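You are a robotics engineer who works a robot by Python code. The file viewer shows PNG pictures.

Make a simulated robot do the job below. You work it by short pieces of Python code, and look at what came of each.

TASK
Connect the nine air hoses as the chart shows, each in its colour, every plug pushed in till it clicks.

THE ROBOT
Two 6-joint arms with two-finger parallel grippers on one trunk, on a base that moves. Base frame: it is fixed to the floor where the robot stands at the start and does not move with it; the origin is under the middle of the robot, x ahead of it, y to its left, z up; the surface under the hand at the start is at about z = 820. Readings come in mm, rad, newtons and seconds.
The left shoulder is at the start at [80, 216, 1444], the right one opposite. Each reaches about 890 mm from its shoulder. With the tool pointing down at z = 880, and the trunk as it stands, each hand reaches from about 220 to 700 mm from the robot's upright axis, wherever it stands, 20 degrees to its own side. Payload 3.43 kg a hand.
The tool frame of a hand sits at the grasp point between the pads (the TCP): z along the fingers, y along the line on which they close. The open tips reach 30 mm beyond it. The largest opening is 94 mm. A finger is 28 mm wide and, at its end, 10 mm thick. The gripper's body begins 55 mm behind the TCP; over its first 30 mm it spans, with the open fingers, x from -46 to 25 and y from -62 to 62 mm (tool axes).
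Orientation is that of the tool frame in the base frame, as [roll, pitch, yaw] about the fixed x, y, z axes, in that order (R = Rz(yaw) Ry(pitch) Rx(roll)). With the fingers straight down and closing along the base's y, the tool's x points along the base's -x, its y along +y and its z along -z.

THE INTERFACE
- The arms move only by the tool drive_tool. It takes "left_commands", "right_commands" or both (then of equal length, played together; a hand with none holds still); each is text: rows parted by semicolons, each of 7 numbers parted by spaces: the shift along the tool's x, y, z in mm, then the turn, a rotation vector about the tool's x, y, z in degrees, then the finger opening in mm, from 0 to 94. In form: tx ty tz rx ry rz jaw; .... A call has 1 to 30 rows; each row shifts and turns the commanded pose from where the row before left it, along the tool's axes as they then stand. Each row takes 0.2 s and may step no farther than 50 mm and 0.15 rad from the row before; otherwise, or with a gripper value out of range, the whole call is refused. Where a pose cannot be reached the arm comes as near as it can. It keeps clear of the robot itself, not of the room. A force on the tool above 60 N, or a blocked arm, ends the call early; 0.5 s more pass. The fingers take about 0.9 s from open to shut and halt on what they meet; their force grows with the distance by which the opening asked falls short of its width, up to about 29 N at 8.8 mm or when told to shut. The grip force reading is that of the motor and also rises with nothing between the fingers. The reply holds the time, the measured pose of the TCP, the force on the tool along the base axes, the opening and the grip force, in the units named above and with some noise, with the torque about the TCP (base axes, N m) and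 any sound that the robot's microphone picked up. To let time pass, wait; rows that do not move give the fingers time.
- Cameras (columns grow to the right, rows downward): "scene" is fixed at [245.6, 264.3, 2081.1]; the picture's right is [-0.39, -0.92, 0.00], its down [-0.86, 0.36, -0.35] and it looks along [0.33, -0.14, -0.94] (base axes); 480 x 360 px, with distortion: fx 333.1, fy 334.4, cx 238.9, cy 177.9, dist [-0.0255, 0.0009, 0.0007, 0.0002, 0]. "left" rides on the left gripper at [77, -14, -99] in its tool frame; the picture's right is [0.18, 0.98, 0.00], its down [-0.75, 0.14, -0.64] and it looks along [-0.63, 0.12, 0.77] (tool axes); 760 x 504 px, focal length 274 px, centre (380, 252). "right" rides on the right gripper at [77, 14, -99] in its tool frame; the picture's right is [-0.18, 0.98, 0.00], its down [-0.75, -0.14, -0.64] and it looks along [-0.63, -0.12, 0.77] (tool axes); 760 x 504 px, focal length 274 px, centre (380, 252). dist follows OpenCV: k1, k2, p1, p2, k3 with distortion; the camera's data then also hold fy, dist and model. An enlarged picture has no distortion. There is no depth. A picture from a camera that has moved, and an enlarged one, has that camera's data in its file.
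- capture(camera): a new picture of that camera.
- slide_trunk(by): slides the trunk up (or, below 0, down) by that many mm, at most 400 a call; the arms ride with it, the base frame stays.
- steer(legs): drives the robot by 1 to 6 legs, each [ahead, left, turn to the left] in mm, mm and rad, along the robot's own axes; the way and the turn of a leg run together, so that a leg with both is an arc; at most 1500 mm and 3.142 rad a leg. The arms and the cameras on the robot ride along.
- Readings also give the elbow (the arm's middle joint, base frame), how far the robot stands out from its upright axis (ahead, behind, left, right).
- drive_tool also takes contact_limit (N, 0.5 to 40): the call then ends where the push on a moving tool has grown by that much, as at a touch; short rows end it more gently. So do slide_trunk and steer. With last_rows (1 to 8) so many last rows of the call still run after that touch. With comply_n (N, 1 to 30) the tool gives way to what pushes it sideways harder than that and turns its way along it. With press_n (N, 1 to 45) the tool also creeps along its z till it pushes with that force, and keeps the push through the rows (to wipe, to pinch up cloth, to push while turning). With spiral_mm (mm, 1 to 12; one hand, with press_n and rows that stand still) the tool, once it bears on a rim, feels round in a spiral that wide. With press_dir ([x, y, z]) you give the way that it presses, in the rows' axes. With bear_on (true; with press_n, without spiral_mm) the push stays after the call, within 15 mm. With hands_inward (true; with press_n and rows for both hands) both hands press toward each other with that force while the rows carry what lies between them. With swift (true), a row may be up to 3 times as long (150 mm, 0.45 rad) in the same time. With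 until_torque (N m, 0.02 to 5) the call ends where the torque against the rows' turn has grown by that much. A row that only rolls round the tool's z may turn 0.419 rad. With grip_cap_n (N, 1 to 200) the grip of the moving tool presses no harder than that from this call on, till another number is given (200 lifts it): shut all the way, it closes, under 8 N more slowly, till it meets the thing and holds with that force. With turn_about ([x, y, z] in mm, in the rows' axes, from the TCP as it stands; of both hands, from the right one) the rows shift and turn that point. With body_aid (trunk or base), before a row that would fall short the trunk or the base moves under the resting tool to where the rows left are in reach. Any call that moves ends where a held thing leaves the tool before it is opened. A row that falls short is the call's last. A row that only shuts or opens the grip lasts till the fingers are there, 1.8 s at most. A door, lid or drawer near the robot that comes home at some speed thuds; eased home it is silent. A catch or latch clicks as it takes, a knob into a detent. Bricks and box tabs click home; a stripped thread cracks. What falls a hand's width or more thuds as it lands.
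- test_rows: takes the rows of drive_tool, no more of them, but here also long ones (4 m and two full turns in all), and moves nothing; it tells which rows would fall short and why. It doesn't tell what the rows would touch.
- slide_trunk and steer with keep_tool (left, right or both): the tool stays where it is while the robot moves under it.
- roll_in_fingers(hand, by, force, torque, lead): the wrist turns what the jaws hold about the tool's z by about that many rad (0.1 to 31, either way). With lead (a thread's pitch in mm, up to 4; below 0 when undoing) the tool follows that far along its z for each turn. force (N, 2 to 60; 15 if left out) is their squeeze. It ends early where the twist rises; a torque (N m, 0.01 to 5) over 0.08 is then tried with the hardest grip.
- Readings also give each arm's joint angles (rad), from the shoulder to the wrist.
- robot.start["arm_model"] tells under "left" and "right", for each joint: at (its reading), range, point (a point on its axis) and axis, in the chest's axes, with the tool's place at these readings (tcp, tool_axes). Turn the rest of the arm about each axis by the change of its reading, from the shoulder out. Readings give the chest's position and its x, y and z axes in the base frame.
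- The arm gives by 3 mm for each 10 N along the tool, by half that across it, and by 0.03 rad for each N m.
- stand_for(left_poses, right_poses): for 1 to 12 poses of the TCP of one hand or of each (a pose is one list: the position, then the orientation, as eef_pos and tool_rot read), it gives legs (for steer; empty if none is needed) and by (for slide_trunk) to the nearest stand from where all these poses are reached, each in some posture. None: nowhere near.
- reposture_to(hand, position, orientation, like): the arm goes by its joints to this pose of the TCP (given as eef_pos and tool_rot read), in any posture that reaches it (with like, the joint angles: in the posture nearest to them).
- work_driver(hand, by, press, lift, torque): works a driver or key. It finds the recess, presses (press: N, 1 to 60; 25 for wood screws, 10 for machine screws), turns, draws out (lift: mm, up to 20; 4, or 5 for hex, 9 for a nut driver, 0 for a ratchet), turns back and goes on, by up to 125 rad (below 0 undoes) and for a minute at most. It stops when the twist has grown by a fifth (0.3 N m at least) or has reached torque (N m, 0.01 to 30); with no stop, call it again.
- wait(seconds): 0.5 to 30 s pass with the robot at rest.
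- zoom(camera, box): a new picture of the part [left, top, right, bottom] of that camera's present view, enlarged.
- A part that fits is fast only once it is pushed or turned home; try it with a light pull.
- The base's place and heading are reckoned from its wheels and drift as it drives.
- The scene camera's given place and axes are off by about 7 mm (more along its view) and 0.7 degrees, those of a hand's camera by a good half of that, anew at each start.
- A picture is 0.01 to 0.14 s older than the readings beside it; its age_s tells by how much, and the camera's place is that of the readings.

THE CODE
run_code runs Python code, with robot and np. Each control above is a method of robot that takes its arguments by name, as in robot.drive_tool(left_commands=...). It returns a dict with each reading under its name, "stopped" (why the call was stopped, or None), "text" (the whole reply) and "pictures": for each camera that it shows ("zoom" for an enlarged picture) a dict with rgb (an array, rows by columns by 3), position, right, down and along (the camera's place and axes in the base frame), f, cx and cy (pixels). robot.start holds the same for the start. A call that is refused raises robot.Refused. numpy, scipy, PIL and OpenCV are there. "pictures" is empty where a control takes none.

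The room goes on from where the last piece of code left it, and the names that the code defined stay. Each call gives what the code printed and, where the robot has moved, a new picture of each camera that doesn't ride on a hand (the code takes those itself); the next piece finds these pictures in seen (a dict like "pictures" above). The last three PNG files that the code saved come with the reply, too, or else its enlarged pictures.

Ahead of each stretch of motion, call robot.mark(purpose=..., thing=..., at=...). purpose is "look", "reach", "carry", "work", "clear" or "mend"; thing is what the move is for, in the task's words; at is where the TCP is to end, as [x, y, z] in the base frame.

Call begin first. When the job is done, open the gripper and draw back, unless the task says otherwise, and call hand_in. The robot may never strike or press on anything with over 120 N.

Request:
begin()

```text
The code runs in /workdir/runs/start0.
clock: 0.0
left_eef_pos: [514.3, 348.0, 999.2]
left_tool_rot: [3.142, 0.0, -3.141]
left_ft_force: [-0.5, 0.2, 0.1]
left_wrist_torque: [0.0, -0.03, -0.04]
left_gripper_width: 94.0
left_grip_force: 0.0
left_joint angles: [0.293, 0.318, 0.0, 1.669, 0.0, -1.986, -0.293]
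left_elbow: [223.1, 258.0, 1108.3]
right_eef_pos: [537.1, -449.3, 999.3]
right_tool_rot: [-3.141, -0.001, -3.142]
right_ft_force: [-0.1, -0.2, 0.9]
right_wrist_torque: [0.02, 0.0, 0.06]
right_gripper_width: 94.1
right_grip_force: 0.1
right_joint angles: [0.473, 0.482, 0.0, 1.41, 0.0, -1.892, -0.473]
right_elbow: [257.2, -308.5, 1140.7]
trunk travel left (down, up): [-775.0, 65.0]
robot x, y, heading: [3.1, -1.9, 0.002]
stands out: [589.0, 332.0, 409.0, 512.0]
chest position: [-0.1, 1.2, 1442.2]
chest axes: [[1.0, 0.0, -0.0003], [0.0, 1.0, 0.0], [0.0003, 0.0, 1.0]]
at 0 s; pictures: scene
```

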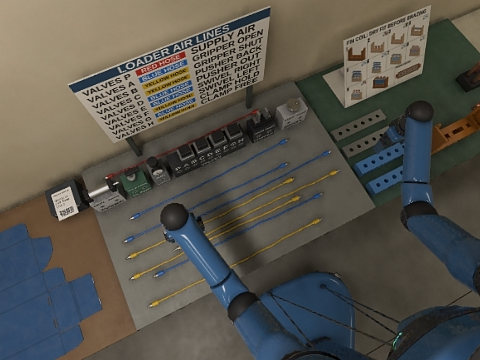

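```python
from PIL import Image
import cv2, json
def save(p,name):
    Image.fromarray(np.asarray(p['rgb']).astype(np.uint8)).save(name)
print(robot.start.keys())
print(robot.start['arm_model'])
r=robot.zoom(camera='scene',box=[60,0,290,150]); save(r['pictures']['zoom'],'z1.png')
print({k:(v if k!='rgb' else v.shape) for k,v in r['pictures']['zoom'].items()})
r=robot.capture(camera='left'); save(r['pictures']['left'],'l.png')
print({k:(v if k!='rgb' else v.shape) for k,v in r['pictures']['left'].items()})
r=robot.capture(camera='right'); save(r['pictures']['right'],'r.png')
```

```text
dict_keys(['stopped', 'text', 'clock', 'left_eef_pos', 'left_tool_rot', 'left_ft_force', 'left_wrist_torque', 'left_gripper_width', 'left_grip_force', 'left_joint angles', 'left_elbow', 'right_eef_pos', 'right_tool_rot', 'right_ft_force', 'right_wrist_torque', 'right_gripper_width', 'right_grip_force', 'right_joint angles', 'right_elbow', 'trunk travel left (down, up)', 'robot x, y, heading', 'stands out', 'chest position', 'chest axes', 'pictures', 'arm_model'])
{'left': {'at': [0.29322, 0.31695, 0.0, 1.66888, 0.0, -1.98601, -0.29322], 'range': [[-1.8675, 1.8675], [-1.15192, 2.16421], [0.0, 0.0], [0.03491, 2.56563], [-2.86234, 2.86234], [-2.00713, 2.00713], [-3.00197, 3.00197]], 'point': [[79.6, 215.7, 102.1], [79.6, 215.7, 0.2], [112.1, 225.5, -103.1], [221.5, 258.5, -332.6], [324.8, 289.7, -325.4], [514.0, 346.8, -238.3], [514.0, 346.8, -308.3]], 'axis': [[-0.0003, 0.0, 1.0], [0.289, -0.9573, 0.0001], [0.0, 0.0, 0.0], [0.289, -0.9573, 0.0001], [-0.8759, -0.2645, -0.4035], [0.289, -0.9573, 0.0], [-0.0002, 0.0, 1.0]], 'slides': [False, False, False, False, False, False, False], 'tcp': [514.0, 346.8, -443.3], 'tool_axes': [[-1.0, 0.0, -0.0002], [0.0, 1.0, 0.0], [0.0002, 0.0, -1.0]]}, 'right':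 {'at': [0.47298, 0.48223, 0.0, 1.4097, 0.0, -1.89211, -0.47281], 'range': [[-1.8675, 1.8675], [-1.15192, 2.16421], [0.0, 0.0], [0.03491, 2.56563], [-2.86234, 2.86234], [-2.00713, 2.00713], [-3.00197, 3.00197]], 'point': [[79.6, -215.6, 102.1], [79.6, -215.6, 0.2], [124.6, -238.6, -96.1], [258.5, -307.1, -303.7], [354.8, -356.3, -306.7], [537.2, -449.7, -238.4], [537.2, -449.7, -308.4]], 'axis': [[0.0003, 0.0, -1.0], [-0.4555, -0.8902, -0.0001], [0.0, 0.0, 0.0], [-0.4555, -0.8902, -0.0001], [0.8446, -0.4322, 0.3159], [-0.4555, -0.8902, 0.0], [0.0002, 0.0, -1.0]], 'slides': [False, False, False, False, False, False, False], 'tcp': [537.2, -449.7, -443.4], 'tool_axes': [[-1.0, 0.0001, -0.0002], [0.0001, 1.0, 0.0], [0.0002, 0.0, -1.0]]}}
{'position': array([ 245.6,  264.3, 2081.1]), 'right': array([-0.3853, -0.9228,  0.    ]), 'down': array([-0.8637,  0.3606, -0.3522]), 'along': array([ 0.325 , -0.1357, -0.9359]), 'f': 685.3, 'cx': 373.9, 'cy': 384.1, 'age_s': 0.087, 'rgb': (358, 480, 3)}
{'position': array([ 437.4,  332. , 1098.4]), 'right': array([-1.843e-01,  9.829e-01, -1.000e-04]), 'down': array([0.7536, 0.1414, 0.6419]), 'along': array([ 0.6309,  0.1183, -0.7668]), 'f': 274.4, 'cx': 380.0, 'cy': 252.0, 'age_s': 0.02, 'rgb': (504, 760, 3)}
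at 0 s; pictures: z1.png, l.png, r.png
```

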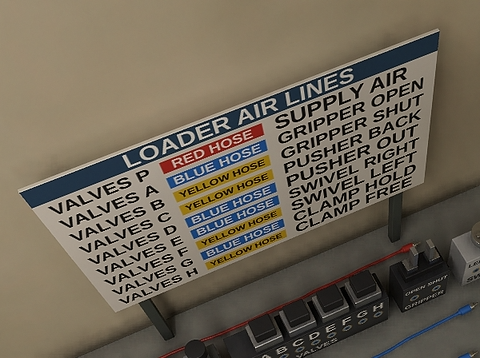

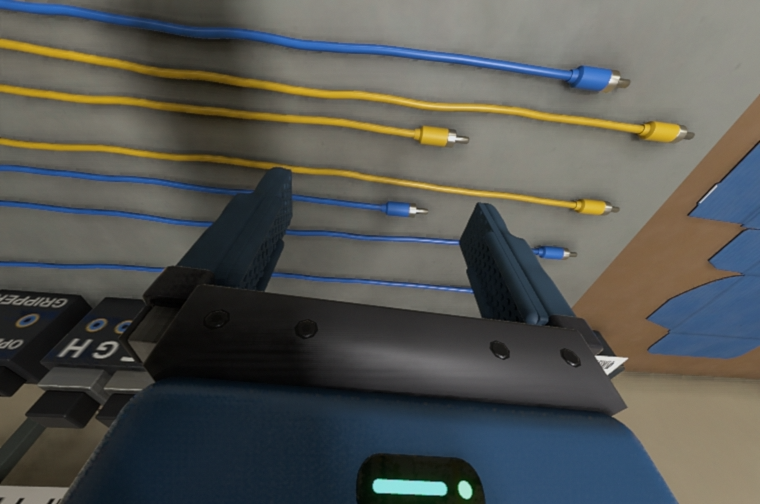

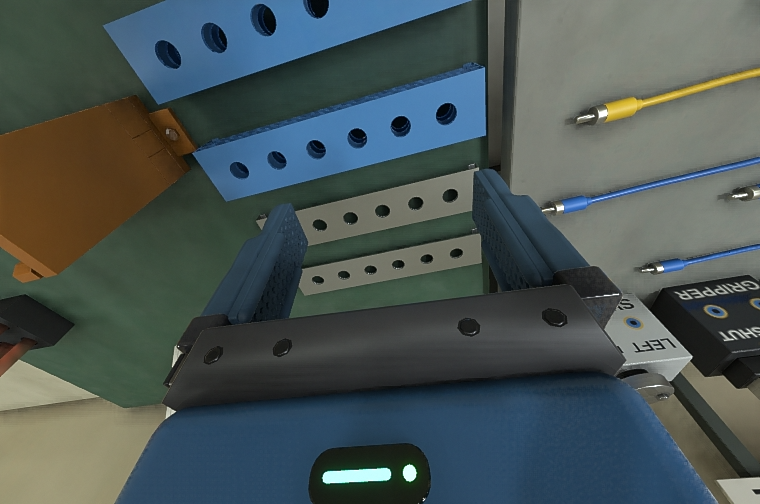

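```python
def zoom(cam,box,name=None,scale=2):
    r=robot.zoom(camera=cam,box=box); p=r['pictures']['zoom']
    if name:
        im=Image.fromarray(np.asarray(p['rgb']).astype(np.uint8))
        im=im.resize((im.width*scale,im.height*scale),Image.LANCZOS); im.save(name)
    return p
Z={}
Z['a']=zoom('scene',[80,145,180,220],'z1.png')
Z['b']=zoom('scene',[155,110,255,185],'z2.png')
Z['c']=zoom('scene',[230,80,330,155],'z3.png')
```

```text
at 0 s; pictures: z1.png, z2.png, z3.png
```

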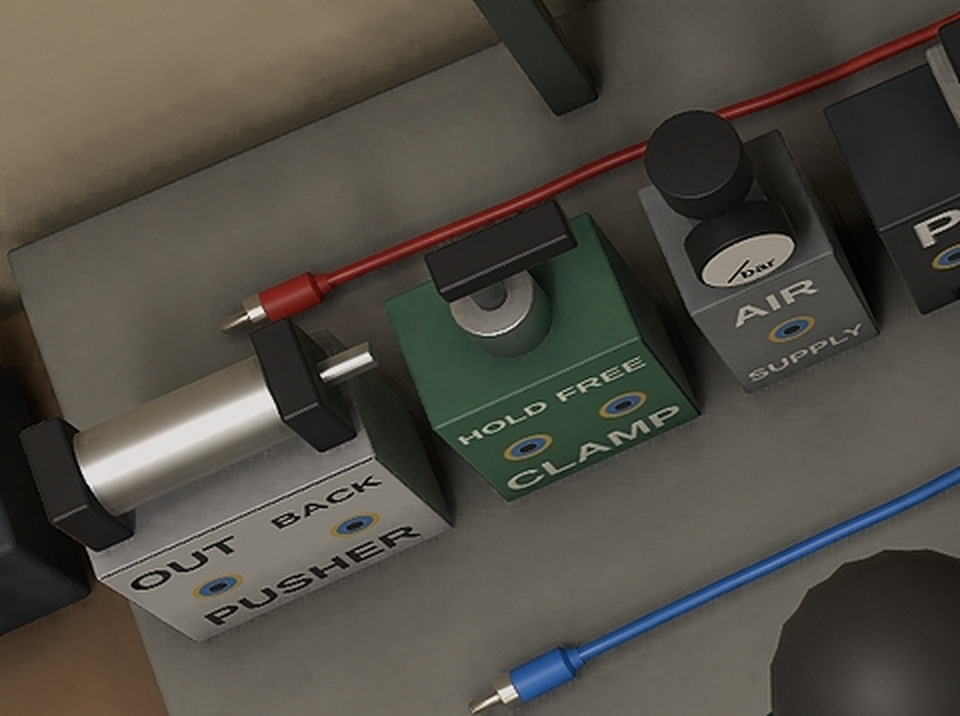

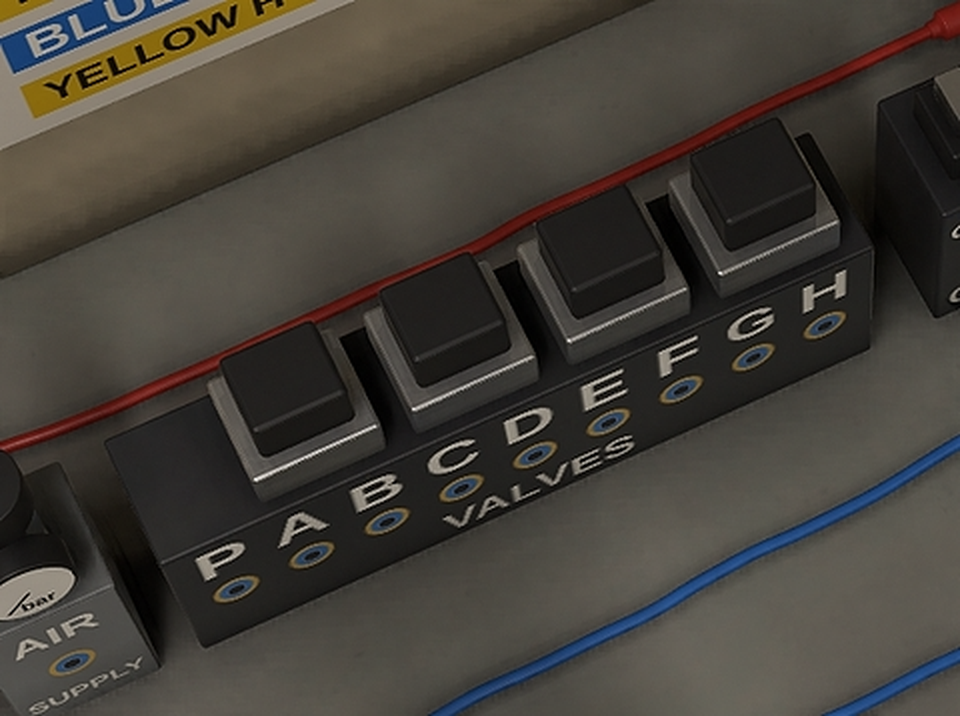

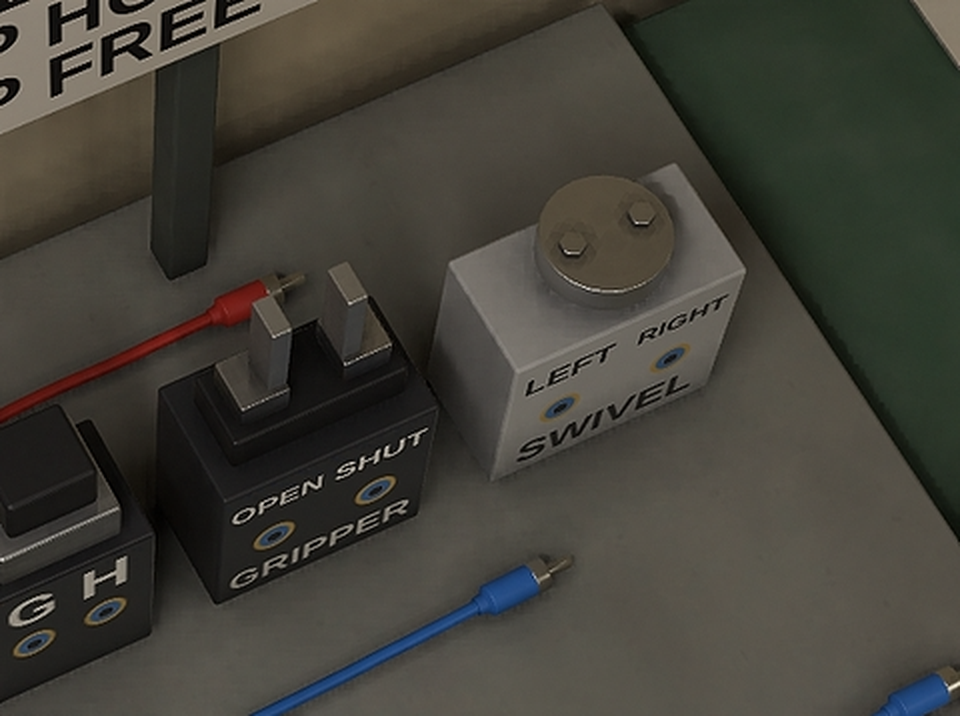

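```python
Z['ch1']=zoom('scene',[68,50,188,145],'z1.png')
Z['ch2']=zoom('scene',[160,5,280,110],'z2.png')
Z['all']=zoom('scene',[70,70,390,330],'z3.png',3)
```

```text
at 0 s; pictures: z1.png, z2.png, z3.png
```

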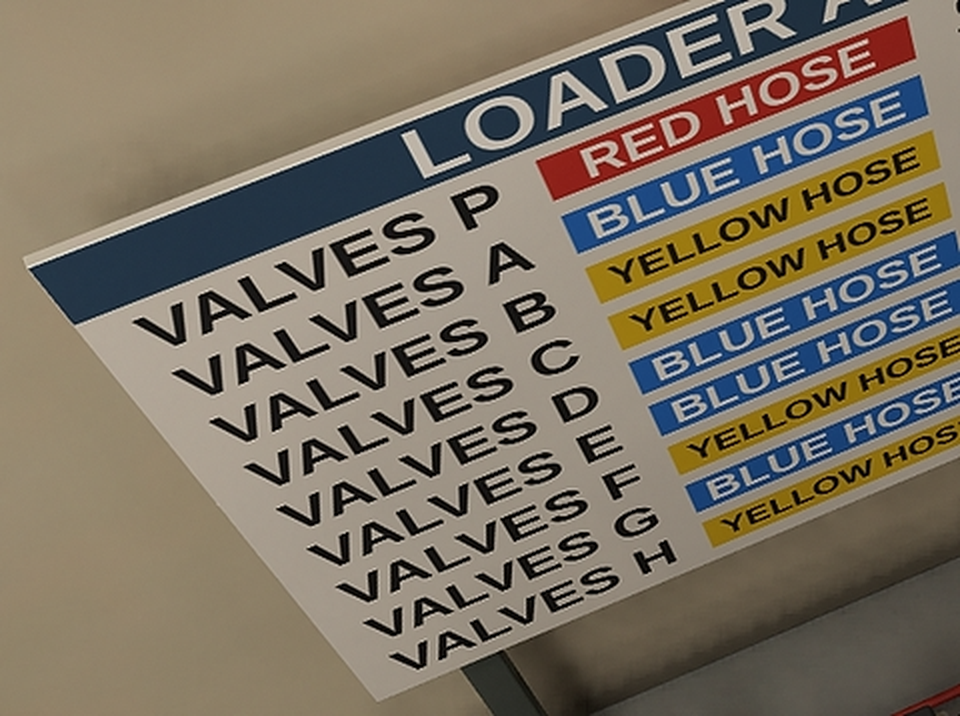

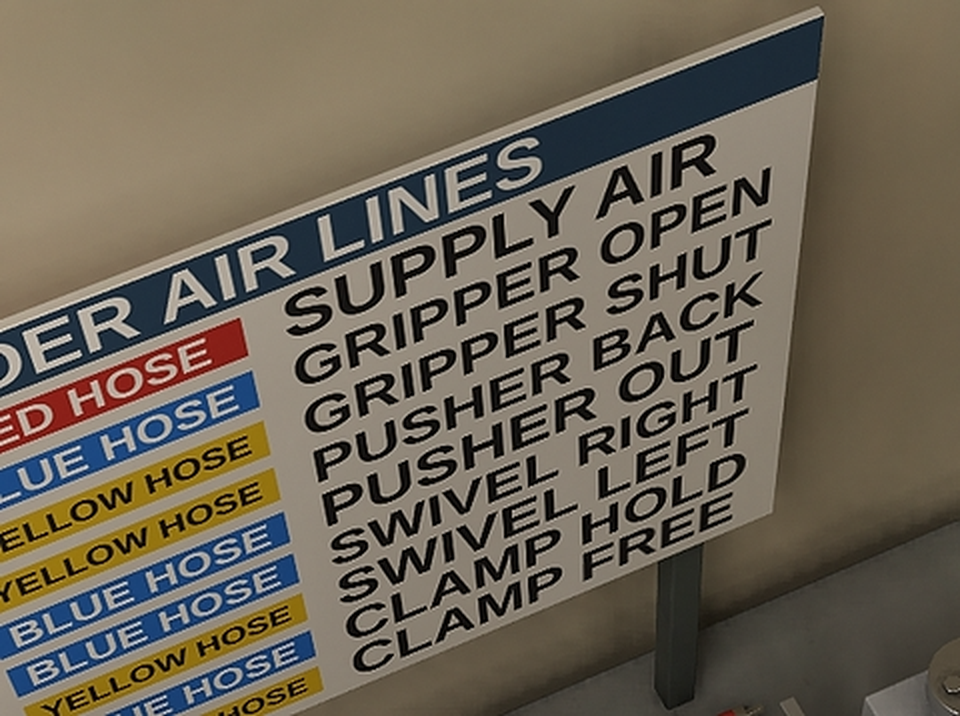

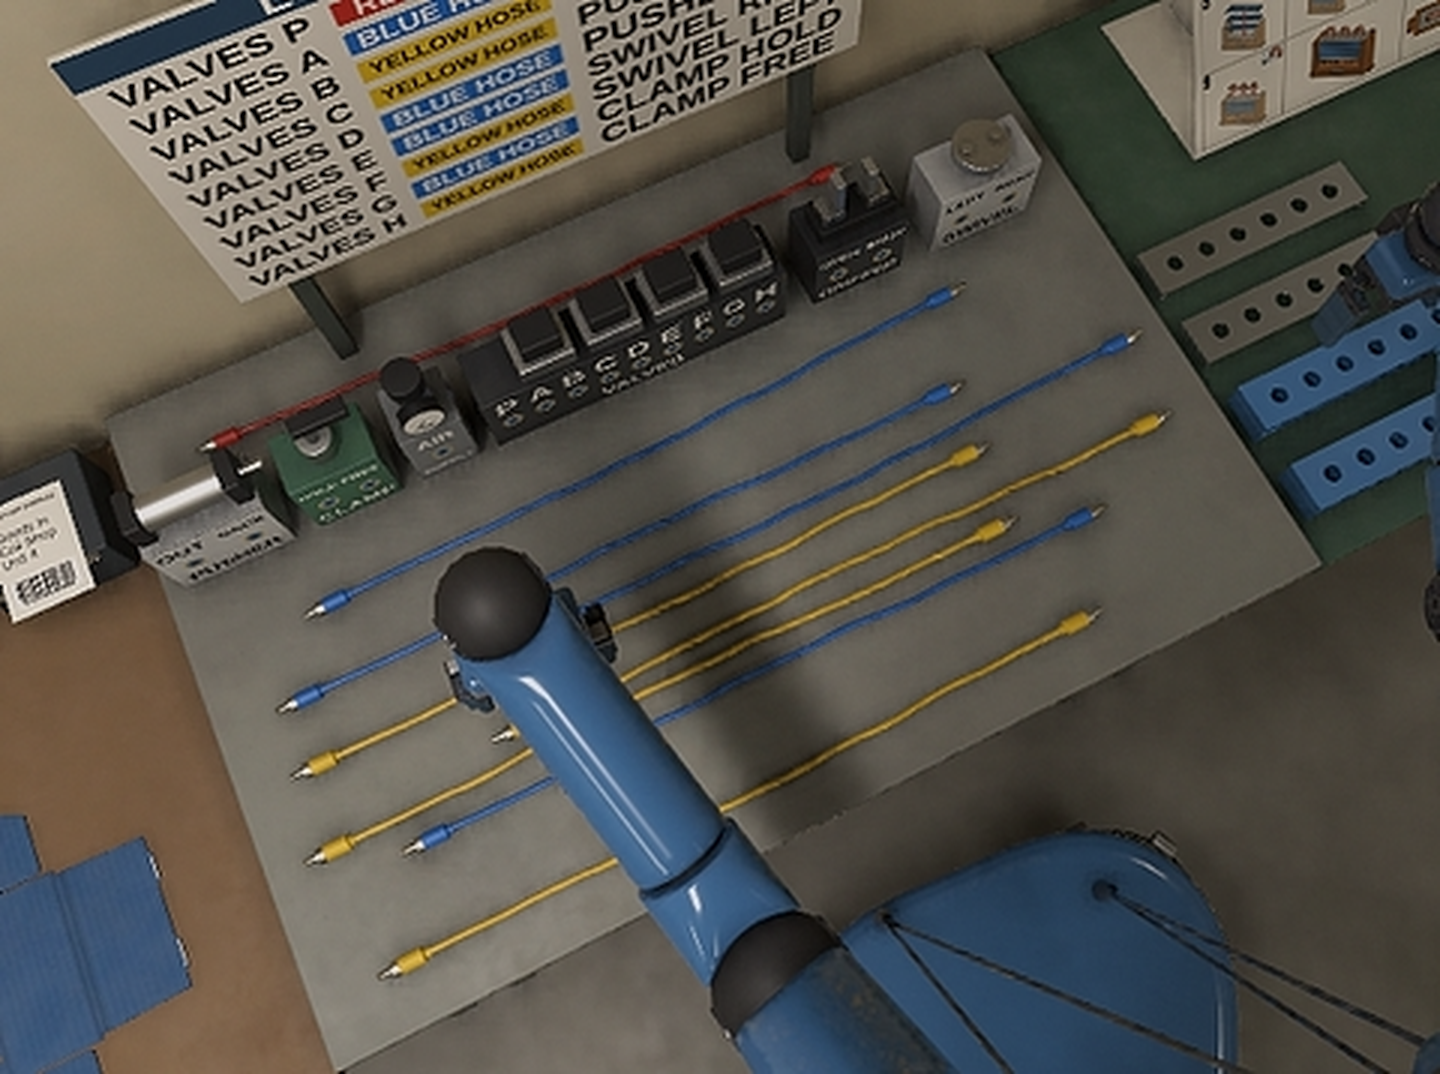

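```python
from scipy.spatial.transform import Rotation as Rot
np.set_printoptions(precision=1,suppress=True,linewidth=160)
def ray(p,u,v,scale=1):
    u=(u+0.5)/scale-0.5; v=(v+0.5)/scale-0.5
    d=np.array(p['along'])+np.array(p['right'])*(u-p['cx'])/p['f']+np.array(p['down'])*(v-p['cy'])/p['f']
    return np.array(p['position'],float),d/np.linalg.norm(d)
def onz(p,u,v,z,scale=1):
    o,d=ray(p,u,v,scale); return o+d*(z-o[2])/d[2]
def onx(p,u,v,x,scale=1):
    o,d=ray(p,u,v,scale); return o+d*(x-o[0])/d[0]
def proj(p,P,scale=1):
    q=np.array(P,float)-np.array(p['position']); a=q@np.array(p['along'])
    return (np.array([p['cx']+p['f']*(q@np.array(p['right']))/a,p['cy']+p['f']*(q@np.array(p['down']))/a])+0.5)*scale-0.5
A=Z['all']
for n,(a,b) in {'b1':((307,615),(964,287)),'b2':((279,711),(963,385)),'b3':((279,711),(1140,335)),'y4':((292,779),(987,447)),'y5':((493,740),(1170,417)),'y6':((306,864),(1014,520)),'b7':((404,854),(1105,509)),'y8':((380,977),(1101,611)),'red':((200,449),(860,163))}.items():
    p1=onz(A,*a,827,3);p2=onz(A,*b,827,3);print(n,p1,p2,np.linalg.norm(p1-p2))
print('table',[onz(A,*c,820,3) for c in [(105,415),(985,48),(1322,568),(338,1070)]])
print('base corners')
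for k,cs in {'a':[(197,641),(453,524),(508,499),(700,414),(750,391),(879,335),(925,314),(560,115),(597,98)],'b':[(205,647),(870,349),(160,667)],'c':[(216,603),(418,515),(495,479),(704,388),(152,634),(172,280),(207,263)]}.items():
    for c in cs: print(k,c,onz(Z[k],*c,820,2))
L0=robot.capture(camera='left')['pictures']['left']; R0=robot.capture(camera='right')['pictures']['right']
for c in [(630,83),(694,135),(470,140),(620,209),(428,211),(578,254)]: print('L',c,onz(L0,*c,827))
for c in [(567,122),(540,209),(640,269),(721,197)]: print('R',c,onz(R0,*c,827))
```

```text
b1 [688.7 537.4 827. ] [ 761.4 -179.2  827. ] 720.2654927167412
b2 [611.9 585.8 827. ] [ 663.3 -130.9  827. ] 718.6112087332824
b3 [611.9 585.8 827. ] [ 644.  -319.8  827. ] 906.2367212472952
y4 [548.4 591.6 827. ] [ 594.7 -124.   827. ] 717.047651052288
y5 [511.8 413.9 827. ] [ 553.5 -304.7  827. ] 719.8413000681086
y6 [472.8 600.3 827. ] [ 517.3 -115.   827. ] 716.6547905317229
b7 [447.7 518.3 827. ] [ 493.5 -200.8  827. ] 720.5429883163275
y8 [358.9 567.6 827. ] [ 405.7 -150.4  827. ] 719.5473889003038
red [889.6 587.9 827. ] [ 936.9 -141.2  827. ] 730.5878258140148
table [array([964.9, 667.7, 820. ]), array([1022. , -331.4,  820. ]), array([ 362.7, -366.7,  820. ]), array([303.1, 623.4, 820. ])]
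base corners
a (197, 641) [761.  636.7 820. ]
a (453, 524) [769.  526.2 820. ]
a (508, 499) [770.7 502.1 820. ]
a (700, 414) [775.7 417.  820. ]
a (750, 391) [777.4 394.5 820. ]
a (879, 335) [780.3 336.2 820. ]
a (925, 314) [781.8 315.1 820. ]
a (560, 115) [931.  431.9 820. ]
a (597, 98) [932.7 414.7 820. ]
b (205, 647) [782.4 315.5 820. ]
b (870, 349) [802.5   1.1 820. ]
b (160, 667) [781.2 336.  820. ]
c (216, 603) [806.  -31.6 820. ]
c (418, 515) [ 811.4 -132.2  820. ]
c (495, 479) [ 814.5 -171.7  820. ]
c (704, 388) [ 820.2 -279.   820. ]
c (152, 634) [803.    0.4 820. ]
c (172, 280) [965.3 -78.8 820. ]
c (207, 263) [967.4 -97.2 820. ]
L (630, 83) [437.1 548.4 827. ]
L (694, 135) [463.1 640.5 827. ]
L (470, 140) [506.7 433.  827. ]
L (620, 209) [547.4 631.  827. ]
L (428, 211) [590.3 416.7 827. ]
L (578, 254) [616.7 627.  827. ]
R (567, 122) [ 562.2 -279.7  827. ]
R (540, 209) [ 655.1 -287.3  827. ]
R (640, 269) [ 779.2 -136.6  827. ]
R (721, 197) [675.9 -93.9 827. ]
at 0 s; pictures: none, as the robot has not moved
```

```python
Z['l1']=zoom('left',[550,40,710,160],'z1.png',1)
Z['l2']=zoom('left',[0,270,180,400],'z2.png',1)
Z['r1']=zoom('right',[600,250,760,380],'z3.png',1)
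print(Z['l1']['rgb'].shape)
```

```text
(504, 760, 3)
at 0 s; pictures: z1.png, z2.png, z3.png
```

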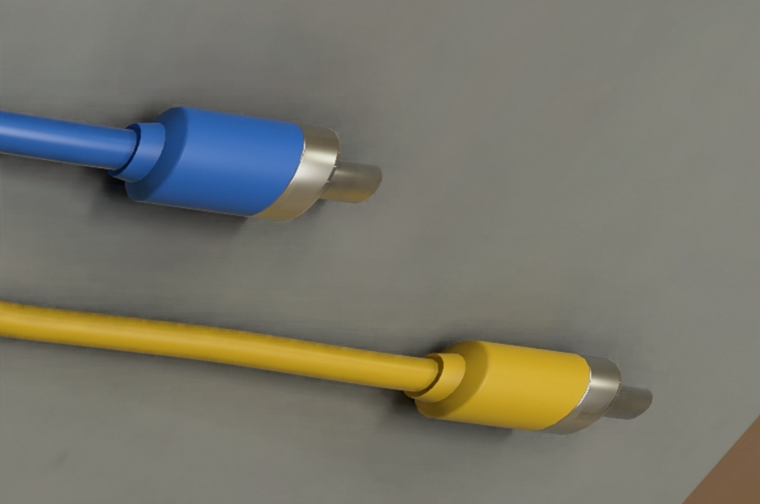

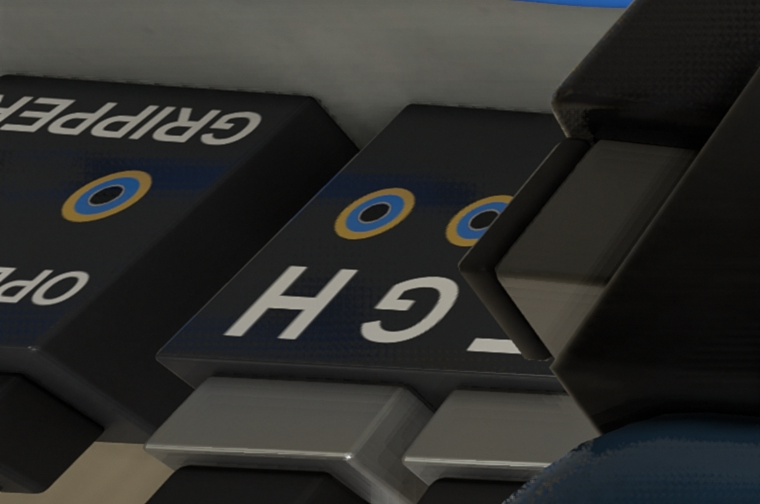

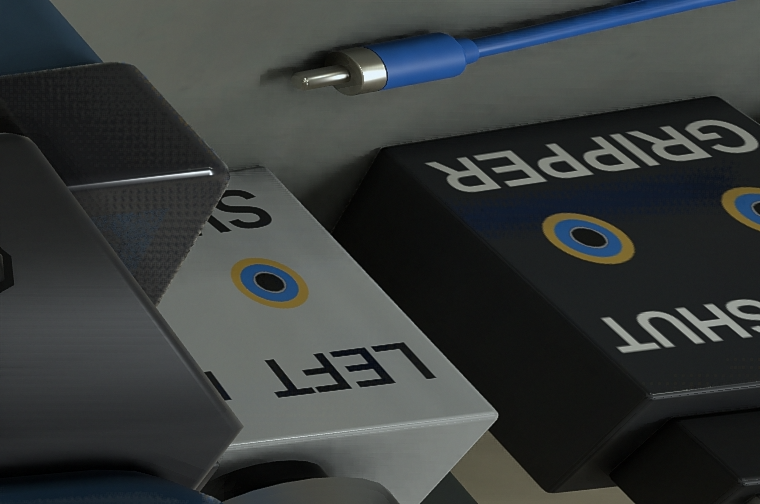

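```python
Z['f1']=zoom('left',[400,180,640,340],'z1.png',2)
Z['f2']=zoom('left',[130,155,370,315],'z2.png',2)
Z['base']=zoom('scene',[200,200,440,360],'z3.png',2)
print(robot.start['text'])
```

```text
clock: 0.0
left_eef_pos: [514.3, 348.0, 999.2]
left_tool_rot: [3.142, 0.0, -3.141]
left_ft_force: [-0.5, 0.2, 0.1]
left_wrist_torque: [0.0, -0.03, -0.04]
left_gripper_width: 94.0
left_grip_force: 0.0
left_joint angles: [0.293, 0.318, 0.0, 1.669, 0.0, -1.986, -0.293]
left_elbow: [223.1, 258.0, 1108.3]
right_eef_pos: [537.1, -449.3, 999.3]
right_tool_rot: [-3.141, -0.001, -3.142]
right_ft_force: [-0.1, -0.2, 0.9]
right_wrist_torque: [0.02, 0.0, 0.06]
right_gripper_width: 94.1
right_grip_force: 0.1
right_joint angles: [0.473, 0.482, 0.0, 1.41, 0.0, -1.892, -0.473]
right_elbow: [257.2, -308.5, 1140.7]
trunk travel left (down, up): [-775.0, 65.0]
robot x, y, heading: [3.1, -1.9, 0.002]
stands out: [589.0, 332.0, 409.0, 512.0]
chest position: [-0.1, 1.2, 1442.2]
chest axes: [[1.0, 0.0, -0.0003], [0.0, 1.0, 0.0], [0.0003, 0.0, 1.0]]
at 0 s; pictures: z1.png, z2.png, z3.png
```

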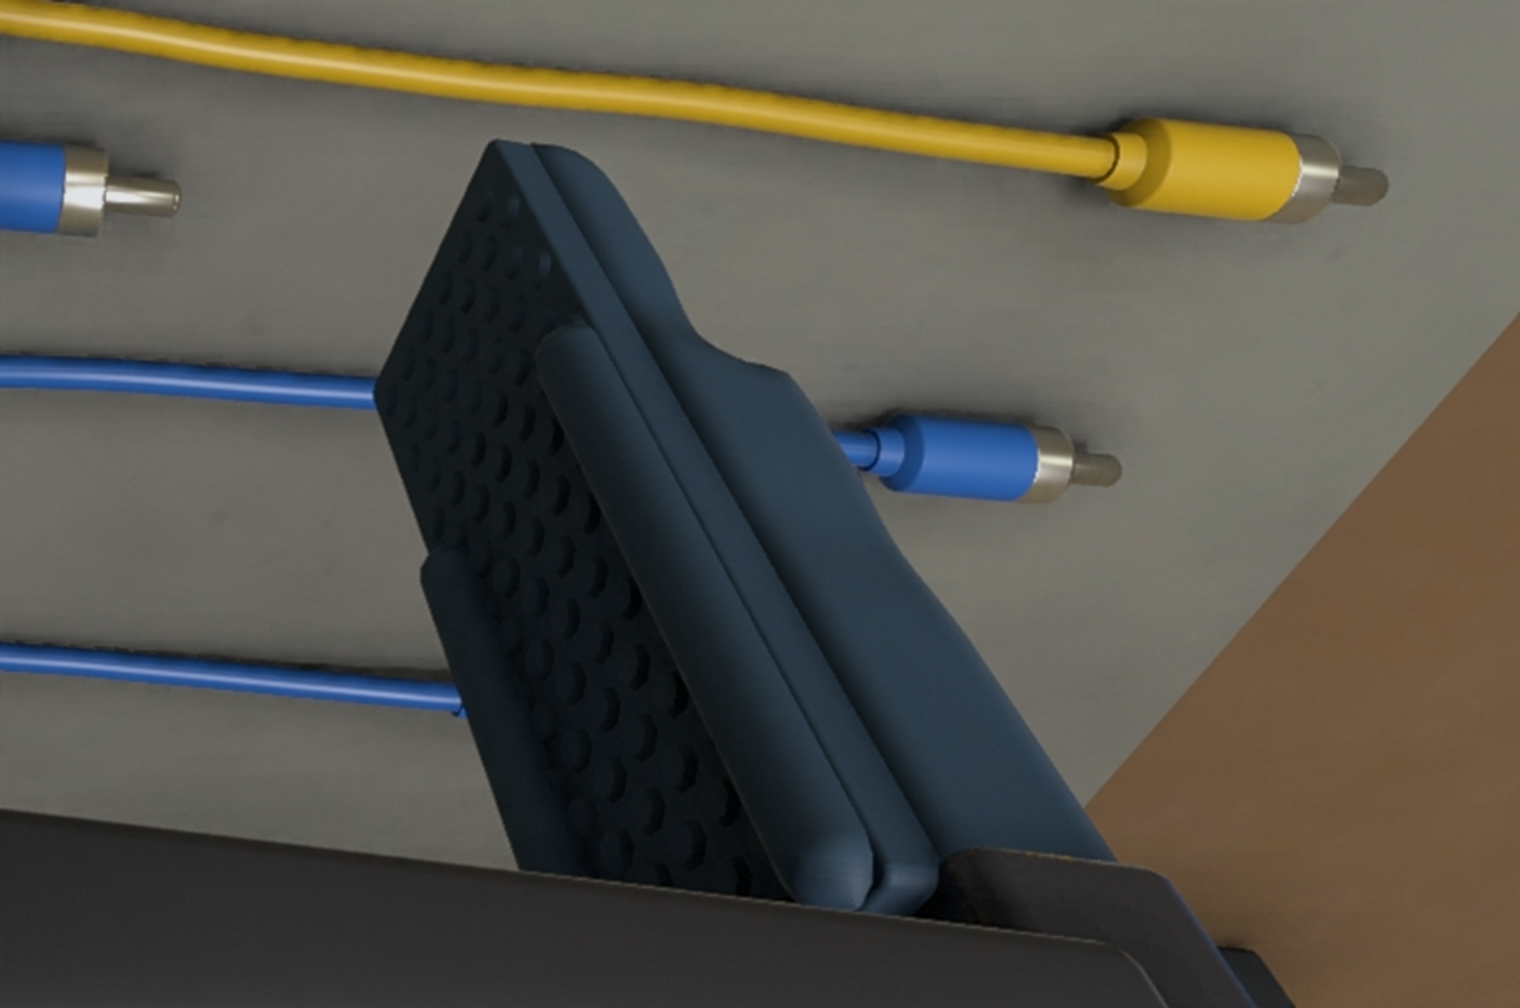

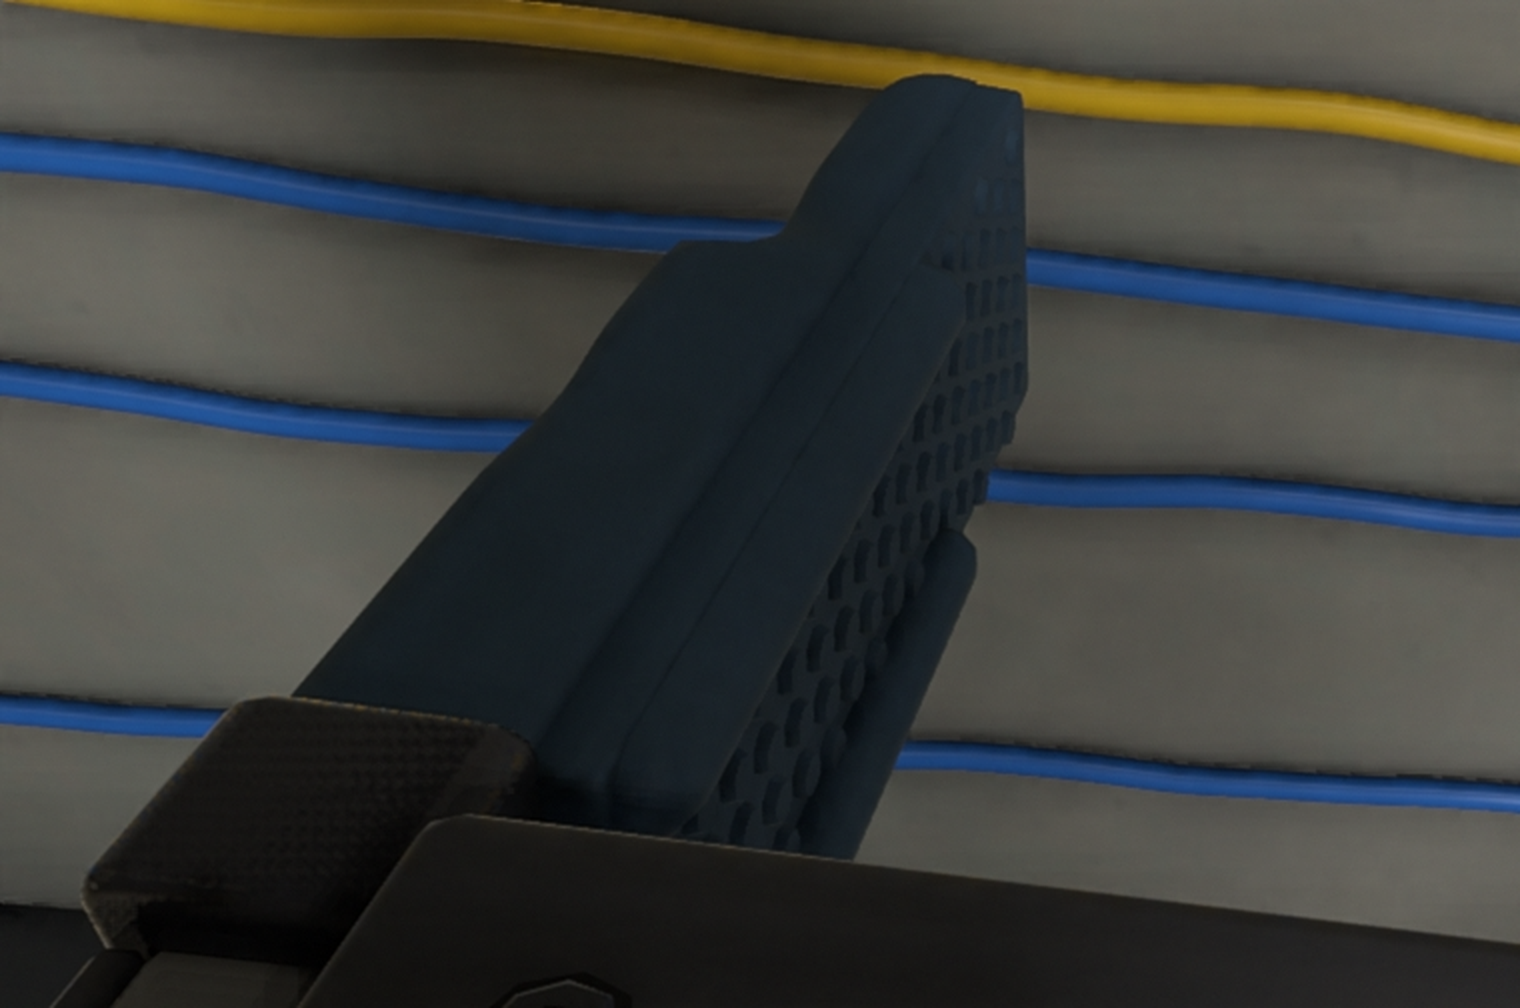

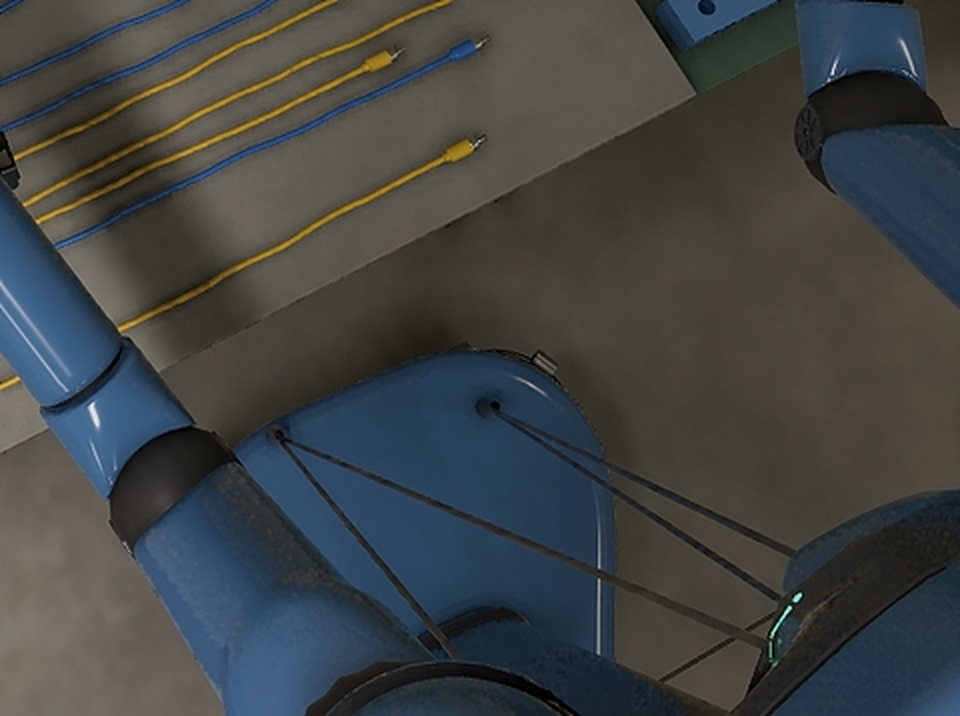

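```python
def RR(rpy): return Rot.from_euler('xyz',rpy).as_matrix()
S0=robot.start
def totool(P,hand,S): return RR(S[hand+'_tool_rot']).T@(np.array(P)-np.array(S[hand+'_eef_pos']))
def ray_tool(p,u,v,hand,S,scale):
    o,d=ray(p,u,v,scale); R=RR(S[hand+'_tool_rot'])
    return R.T@(o-np.array(S[hand+'_eef_pos'])),R.T@d
def on_tool(p,u,v,hand,S,scale,ax,val):
    o,d=ray_tool(p,u,v,hand,S,scale); return o+d*(val-o[ax])/d[ax]
for c in [(495,140),(375,397),(575,315),(428,555),(520,870)]: print('f1 inner',c,on_tool(Z['f1'],*c,'left',S0,2,1,47))
for c in [(1022,95),(1028,390),(960,270)]: print('f2 inner',c,on_tool(Z['f2'],*c,'left',S0,2,1,-47))
for c in [(535,143),(600,165),(695,335),(785,372),(900,555),(1110,855)]: print('f1 side',c,on_tool(Z['f1'],*c,'left',S0,2,0,13))
for c in [(975,82),(890,88),(780,235),(680,243),(500,455),(295,695)]: print('f2 side',c,on_tool(Z['f2'],*c,'left',S0,2,0,13))
for zz in (200,300): print([onz(Z['base'],*c,zz,2) for c in [(235,445),(460,350),(610,480),(280,435),(492,405)]])
# ports from scene on plane of faces
P0=np.array([782.4,315.5]);dirx=np.array([802.5,1.1])-P0;dirx/=np.linalg.norm(dirx);nrm=np.array([-dirx[1],dirx[0]]);print(nrm,np.degrees(np.arctan2(nrm[1],nrm[0])))
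def onface(p,u,v,scale,off=0):
    o,d=ray(p,u,v,scale); t=((P0-o[:2])@nrm+off)/(d[:2]@nrm); return o+t*d
portpx={'OUT':('a',217,587),'BACK':('a',355,524),'HOLD':('a',528,447),'FREE':('a',623,404),'AIR':('a',792,329),'P':('b',236,588),'A':('b',311,555),'B':('b',386,522),'C':('b',461,488),'D':('b',535,455),'E':('b',608,422),'F':('b',681,389),'G':('b',753,357),'H':('b',825,324),'OPEN':('c',273,536),'SHUT':('c',375,490),'LEFT':('c',559,408),'RIGHT':('c',670,358)}
for k,(z,u,v) in portpx.items(): print(k,onface(Z[z],u,v,2))
print('face tops',[onface(Z[z],u,v,2) for z,u,v in [('a',100,580),('a',373,459),('a',435,428),('a',640,338),('a',690,315),('b',160,562),('b',873,249),('c',222,505),('c',436,407),('c',517,371),('c',744,271)]])
print('tops off5/10',[onface(Z[z],u,v,2,o) for z,u,v,o in [('b',256,455,10),('b',253,483,5),('a',745,255,0),('a',440,293,25),('c',270,338,20),('c',610,288,8),('a',50,517,10)]])
```

```text
f1 inner (495, 140) [16.  47.  26.3]
f1 inner (375, 397) [-11.1  47.   26.2]
f1 inner (575, 315) [14.8 47.   3.3]
f1 inner (428, 555) [-11.6  47.    5.5]
f1 inner (520, 870) [-13.8  47.  -24.6]
f2 inner (1022, 95) [ 17.1 -47.   24.2]
f2 inner (1028, 390) [ -9.2 -47.   24.2]
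f2 inner (960, 270) [ 12.  -47.    6.6]
f1 side (535, 143) [13.  54.  33.3]
f1 side (600, 165) [13.  59.4 31.2]
f1 side (695, 335) [13.  58.4  6.1]
f1 side (785, 372) [13.  64.3  2.9]
f1 side (900, 555) [ 13.   63.8 -16.9]
f1 side (1110, 855) [ 13.   64.6 -40.7]
f2 side (975, 82) [ 13.  -53.   33.4]
f2 side (890, 88) [ 13.  -58.5  29.9]
f2 side (780, 235) [ 13.  -58.5   5.9]
f2 side (680, 243) [ 13.  -63.8   2.9]
f2 side (500, 455) [ 13.  -64.  -21.3]
f2 side (295, 695) [ 13.  -64.1 -40.7]
[array([238.7, 149.9, 200. ]), array([ 232.1, -187.7,  200. ]), array([   4.8, -295.6,  200. ]), array([226.9,  88.5, 200. ]), array([ 150.7, -194.6,  200. ])]
[array([239.1, 156. , 300. ]), array([ 232.8, -163.7,  300. ]), array([  17.6, -265.8,  300. ]), array([227.9,  97.8, 300. ]), array([ 155.7, -170.2,  300. ])]
[1.  0.1] 3.6580152646177497
OUT [763.4 612.1 859.6]
BACK [767.2 554.  861. ]
HOLD [771.8 480.7 860.8]
FREE [774.5 439.6 861.4]
AIR [779.2 366.  861.1]
P [783.8 293.6 863. ]
A [785.9 260.2 862.6]
B [788.1 226.5 862.2]
C [790.3 192.4 862.7]
D [792.4 158.6 862.7]
E [794.6 124.9 863.2]
F [796.8  91.  863.6]
G [798.9  57.3 863.5]
H [801.1  23.4 864.4]
OPEN [806.2 -56.5 864.5]
SHUT [ 809.3 -106.   865. ]
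LEFT [ 815.2 -196.8  865. ]
RIGHT [ 818.7 -252.4  865.5]
face tops [array([761.8, 638.2, 910.7]), array([768.8, 528.7, 910.8]), array([770.4, 502.4, 913.8]), array([775.8, 418. , 913.1]), array([777.2, 396.9, 913.8]), array([782.3, 316.4, 916.1]), array([802.5,   1.7, 913.9]), array([804.5, -29.7, 914.3]), array([ 810.9, -129.8,  917.3]), array([ 813.3, -168.3,  917.5]), array([ 820.4, -278.3,  917. ])]
tops off5/10 [array([795.6, 266.2, 948.8]), array([790.2, 271.2, 937.4]), array([779.1, 366.4, 943.7]), array([797.3, 474.9, 968.1]), array([826.2, -56.2, 995.2]), array([ 824.2, -213.4,  937.9]), array([772. , 634.6, 957.5])]
at 0 s; pictures: none, as the robot has not moved
```

```python
from scipy.optimize import least_squares
AM=robot.start['arm_model']
JI=[0,1,3,4,5,6]
def fk(hand,q,full=False):
    m=AM[hand]; R=np.eye(3); t=np.zeros(3); pts=[]
    for i in range(7):
        if i==2: pts.append(None); continue
        a=np.array(m['axis'][i],float); a/=np.linalg.norm(a); p=np.array(m['point'][i])
        pts.append(R@p+t)
        Ri=Rot.from_rotvec(a*(q[i]-m['at'][i])).as_matrix()
        t=R@(p-Ri@p)+t; R=R@Ri
    P=R@np.array(m['tcp'])+t; Rt=R@np.array(m['tool_axes']).T
    return (P,Rt,pts) if full else (P,Rt)
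def ik(hand,P,R,q0):
    m=AM[hand]; lo=np.array([m['range'][i][0] for i in JI]); hi=np.array([m['range'][i][1] for i in JI])
    def f(x):
        q=np.zeros(7); q[JI]=x; p,r=fk(hand,q)
        return np.r_[p-P,200*Rot.from_matrix(r@R.T).as_rotvec()]
    s=least_squares(f,np.clip(np.array(q0)[JI],lo+1e-3,hi-1e-3),bounds=(lo,hi),max_nfev=60)
    q=np.zeros(7); q[JI]=s.x
    return q,np.linalg.norm(s.fun),np.min(np.minimum(s.x-lo,hi-s.x))
def toolR(yaw,tilt):
    p=np.array([np.cos(yaw),np.sin(yaw),0]); up=np.array([0,0,1.]); t=np.radians(tilt)
    z=np.sin(t)*p-np.cos(t)*up; x=-np.cos(t)*p-np.sin(t)*up
    return np.c_[x,np.cross(z,x),z]
def Rz(a): return Rot.from_rotvec([0,0,a]).as_matrix()
YAW=np.radians(3.6)
def feas(hand,P,R,base,cz,q0=None):
    Rb=Rz(base[2]); Pc=Rb.T@(np.array(P)-np.array([base[0],base[1],cz])); Rc=Rb.T@R
    if q0 is None:
        q0=np.array(AM[hand]['at']); yw=np.arctan2(-Rc[1,0],-Rc[0,0]); q0[6]=q0[6]+(yw if True else 0)
    return ik(hand,Pc,Rc,q0)
picksL=[(690,535),(613,585),(588,380),(549,590),(511,410),(470,600),(446,515),(359,565)]
picksR=[(770,-125),(670,-75),(650,-265),(600,-70),(558,-255),(520,-65),(497,-150),(408,-100)]
np.set_printoptions(precision=2)
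for base,cz in [((60,175,YAW),1442),((60,175,YAW),1380),((60,175,YAW),1320)]:
    print('---',base,cz)
    for t in (22,):
        o=[]
        for p in picksL: q,e,m=feas('left',[*p,855],toolR(YAW+np.pi/2,t),base,cz); o.append((round(e,0),round(m,2)))
        print('pickL',o); o=[]
        for p in picksR: q,e,m=feas('right',[*p,855],toolR(YAW-np.pi/2,t),base,cz); o.append((round(e,0),round(m,2)))
        print('pickR',o); o=[]
        for y in (640,510,395,290,120): q,e,m=feas('left',[775-0.063*(y-315)-25,y,888],toolR(YAW,t),base,cz); o.append((round(e,0),round(m,2)))
        print('portL',o); o=[]
        for y in (325,190,50,-75,-225): q,e,m=feas('right',[775-0.063*(y-315)-25,y,888],toolR(YAW,t),base,cz); o.append((round(e,0),round(m,2)))
        print('portR',o)
        print('red',feas('left',[890,580,855],toolR(YAW+np.pi/2,t),base,cz),feas('right',[940,-90,855],toolR(YAW-np.pi/2,t),base,cz))
```

```text
--- (60, 175, np.float64(0.06283185307179587)) 1442
pickL [(np.float64(10.0), np.float64(0.18)), (np.float64(0.0), np.float64(0.66)), (np.float64(0.0), np.float64(0.44)), (np.float64(0.0), np.float64(0.57)), (np.float64(0.0), np.float64(0.37)), (np.float64(0.0), np.float64(0.54)), (np.float64(0.0), np.float64(0.45)), (np.float64(0.0), np.float64(0.55))]
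pickR [(np.float64(35.0), np.float64(0.18)), (np.float64(0.0), np.float64(0.62)), (np.float64(0.0), np.float64(0.76)), (np.float64(0.0), np.float64(0.48)), (np.float64(0.0), np.float64(0.62)), (np.float64(0.0), np.float64(0.41)), (np.float64(0.0), np.float64(0.49)), (np.float64(0.0), np.float64(0.45))]
portL [(np.float64(0.0), np.float64(0.21)), (np.float64(0.0), np.float64(0.75)), (np.float64(0.0), np.float64(0.79)), (np.float64(0.0), np.float64(0.62)), (np.float64(34.0), np.float64(0.18))]
portR [(np.float64(36.0), np.float64(0.18)), (np.float64(0.0), np.float64(0.44)), (np.float64(0.0), np.float64(0.78)), (np.float64(0.0), np.float64(0.75)), (np.float64(6.0), np.float64(0.18))]
red (array([ 0.11,  0.94,  0.  ,  0.22, -0.39, -0.76,  1.62]), np.float64(148.81943112364277), np.float64(0.18283432044681314)) (array([ 0.06,  0.94,  0.  ,  0.22, -0.39, -0.76,  1.66]), np.float64(152.48178141031377), np.float64(0.18251156375751634))
--- (60, 175, np.float64(0.06283185307179587)) 1380
pickL [(np.float64(0.0), np.float64(0.59)), (np.float64(0.0), np.float64(0.45)), (np.float64(0.0), np.float64(0.25)), (np.float64(0.0), np.float64(0.38)), (np.float64(0.0), np.float64(0.18)), (np.float64(0.0), np.float64(0.36)), (np.float64(0.0), np.float64(0.27)), (np.float64(0.0), np.float64(0.37))]
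pickR [(np.float64(10.0), np.float64(0.18)), (np.float64(0.0), np.float64(0.4)), (np.float64(0.0), np.float64(0.55)), (np.float64(0.0), np.float64(0.3)), (np.float64(0.0), np.float64(0.44)), (np.float64(0.0), np.float64(0.23)), (np.float64(0.0), np.float64(0.31)), (np.float64(0.0), np.float64(0.27))]
portL [(np.float64(0.0), np.float64(0.79)), (np.float64(0.0), np.float64(0.75)), (np.float64(0.0), np.float64(0.75)), (np.float64(0.0), np.float64(0.78)), (np.float64(9.0), np.float64(0.18))]
portR [(np.float64(12.0), np.float64(0.18)), (np.float64(0.0), np.float64(0.82)), (np.float64(0.0), np.float64(0.75)), (np.float64(0.0), np.float64(0.76)), (np.float64(0.0), np.float64(0.71))]
red (array([ 0.1 ,  1.01,  0.  ,  0.22, -0.38, -0.86,  1.6 ]), np.float64(124.43495097982147), np.float64(0.1828046024808516)) (array([ 0.06,  1.02,  0.  ,  0.22, -0.38, -0.87,  1.64]), np.float64(128.25382572020587), np.float64(0.18254434535257785))
--- (60, 175, np.float64(0.06283185307179587)) 1320
pickL [(np.float64(0.0), np.float64(0.38)), (np.float64(0.0), np.float64(0.28)), (np.float64(0.0), np.float64(0.08)), (np.float64(0.0), np.float64(0.22)), (np.float64(0.0), np.float64(0.02)), (np.float64(0.0), np.float64(0.19)), (np.float64(0.0), np.float64(0.1)), (np.float64(0.0), np.float64(0.19))]
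pickR [(np.float64(0.0), np.float64(0.56)), (np.float64(0.0), np.float64(0.23)), (np.float64(0.0), np.float64(0.37)), (np.float64(0.0), np.float64(0.13)), (np.float64(0.0), np.float64(0.27)), (np.float64(0.0), np.float64(0.06)), (np.float64(0.0), np.float64(0.14)), (np.float64(0.0), np.float64(0.09))]
portL [(np.float64(0.0), np.float64(0.64)), (np.float64(0.0), np.float64(0.57)), (np.float64(0.0), np.float64(0.57)), (np.float64(0.0), np.float64(0.6)), (np.float64(0.0), np.float64(0.57))]
portR [(np.float64(0.0), np.float64(0.52)), (np.float64(0.0), np.float64(0.62)), (np.float64(0.0), np.float64(0.57)), (np.float64(0.0), np.float64(0.57)), (np.float64(0.0), np.float64(0.66))]
red (array([ 0.09,  1.09,  0.  ,  0.22, -0.38, -0.97,  1.58]), np.float64(104.92809969349331), np.float64(0.18280420252063687)) (array([ 0.05,  1.09,  0.  ,  0.22, -0.38, -0.97,  1.61]), np.float64(108.8686127486208), np.float64(0.18254098602765498))
at 0 s; pictures: none, as the robot has not moved
```

```python
np.set_printoptions(precision=1)
def dist(P): return (np.array(P[:2])-P0)@nrm
def along(P): return -(np.array(P[:2])-P0)@dirx
post=onz(Z['a'],560,115,820,2); print('post',dist(post),along(post),dist(onz(Z['c'],172,280,820,2)),along(onz(Z['c'],172,280,820,2)))
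for nm,z,c in [('redL tip','a',(222,328)),('redL body','a',(290,295)),('red','a',(600,165)),('red','b',(500,235)),('redR body','c',(240,304)),('redR tip','c',(303,277))]:
    P=onz(Z[z],*c,828,2); print(nm,P,dist(P),along(P))
for nm,z,c in [('clamp back','a',(386,298)),('clamp back','a',(586,213)),('air back','a',(778,130)),('valve back','b',(106,440)),('valve back','b',(806,134)),('grip back','c',(159,386)),('swivel back','c',(449,262)),('swivel back','c',(675,164)),('pusher','a',(330,330))]:
    P=onz(Z[z],*c,915,2); print(nm,P,dist(P),along(P))
for c,p,s in [((25,260),Z['ch1'],2),((380,700),Z['ch1'],2),((822,12),Z['ch2'],2),((773,513),Z['ch2'],2)]:
    P=onface(p,*c,s,dist(post)-4); print('chart',P,along(P))
for c in [(205,284),(567,318),(155,381),(626,413),(130,340),(605,360)]:
    print(c,on_tool(L0,*c,'left',S0,1,0,25),on_tool(L0,*c,'left',S0,1,2,-55))
Z['red']=zoom('scene',[90,135,150,180],'z1.png')
Z['redR']=zoom('scene',[228,85,288,130],'z2.png')
```

```text
post 155.77037818480608 106.67646088672856 157.3654324318904 -405.14614536654705
redL tip [886.8 590.7 828. ] 121.74565976107138 268.0086457135732
redL body [890.3 560.4 828. ] 123.29793437530256 237.4914299420704
red [897.4 421.7 828. ] 121.49347891510311 98.64761140082655
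red [913.3 131.8 828. ] 118.94708367206918 -191.65040400560372
redR body [ 937.2 -100.2  828. ] 127.92616472067388 -424.71629341765373
redR tip [ 939.1 -132.5  828. ] 127.82495660437378 -457.05173718414454
clamp back [829.7 505.2 915. ] 59.323307172158934 186.31353027421648
clamp back [834.2 422.  915. ] 58.52318781368006 102.94010551321725
air back [839.3 340.2 915. ] 58.31355903116433 21.05435802803317
valve back [841.4 319.6 915. ] 59.15330825700239 0.29437564097383856
valve back [862.1   6.7 915. ] 59.82819717211325 -313.28511686648824
grip back [865.9 -27.6 915. ] 61.39319265090367 -347.74407830752654
swivel back [ 873.8 -165.3  915. ] 60.511094900806974 -485.68231878141677
swivel back [ 880.7 -276.   915. ] 60.4047222188994 -596.6167689172448
pusher [825.1 529.1 915. ] 56.26026909589572 210.47294886701303
chart [ 924.1  477.3 1343.4] 152.44399170686003
chart [924.3 474.1 994. ] 149.24571759719078
chart [ 963.3 -135.6 1345. ] -461.7220941266368
chart [ 963.5 -138.4  996.4] -464.55479542150476
(205, 284) [ 25.  -46.6 -56.2] [ 23.5 -47.4 -55. ]
(567, 318) [ 25.   46.1 -52.9] [ 27.3  43.3 -55. ]
(155, 381) [ 25.  -44.4 -77.9] [-31.  -75.1 -55. ]
(626, 413) [ 25.   45.8 -76.9] [-26.1 106.7 -55. ]
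(130, 340) [ 25.  -52.5 -71.2] [ -5.  -73.7 -55. ]
(605, 360) [ 25.   49.5 -64.9] [ 10.1  68.3 -55. ]
at 0 s; pictures: z1.png, z2.png
```

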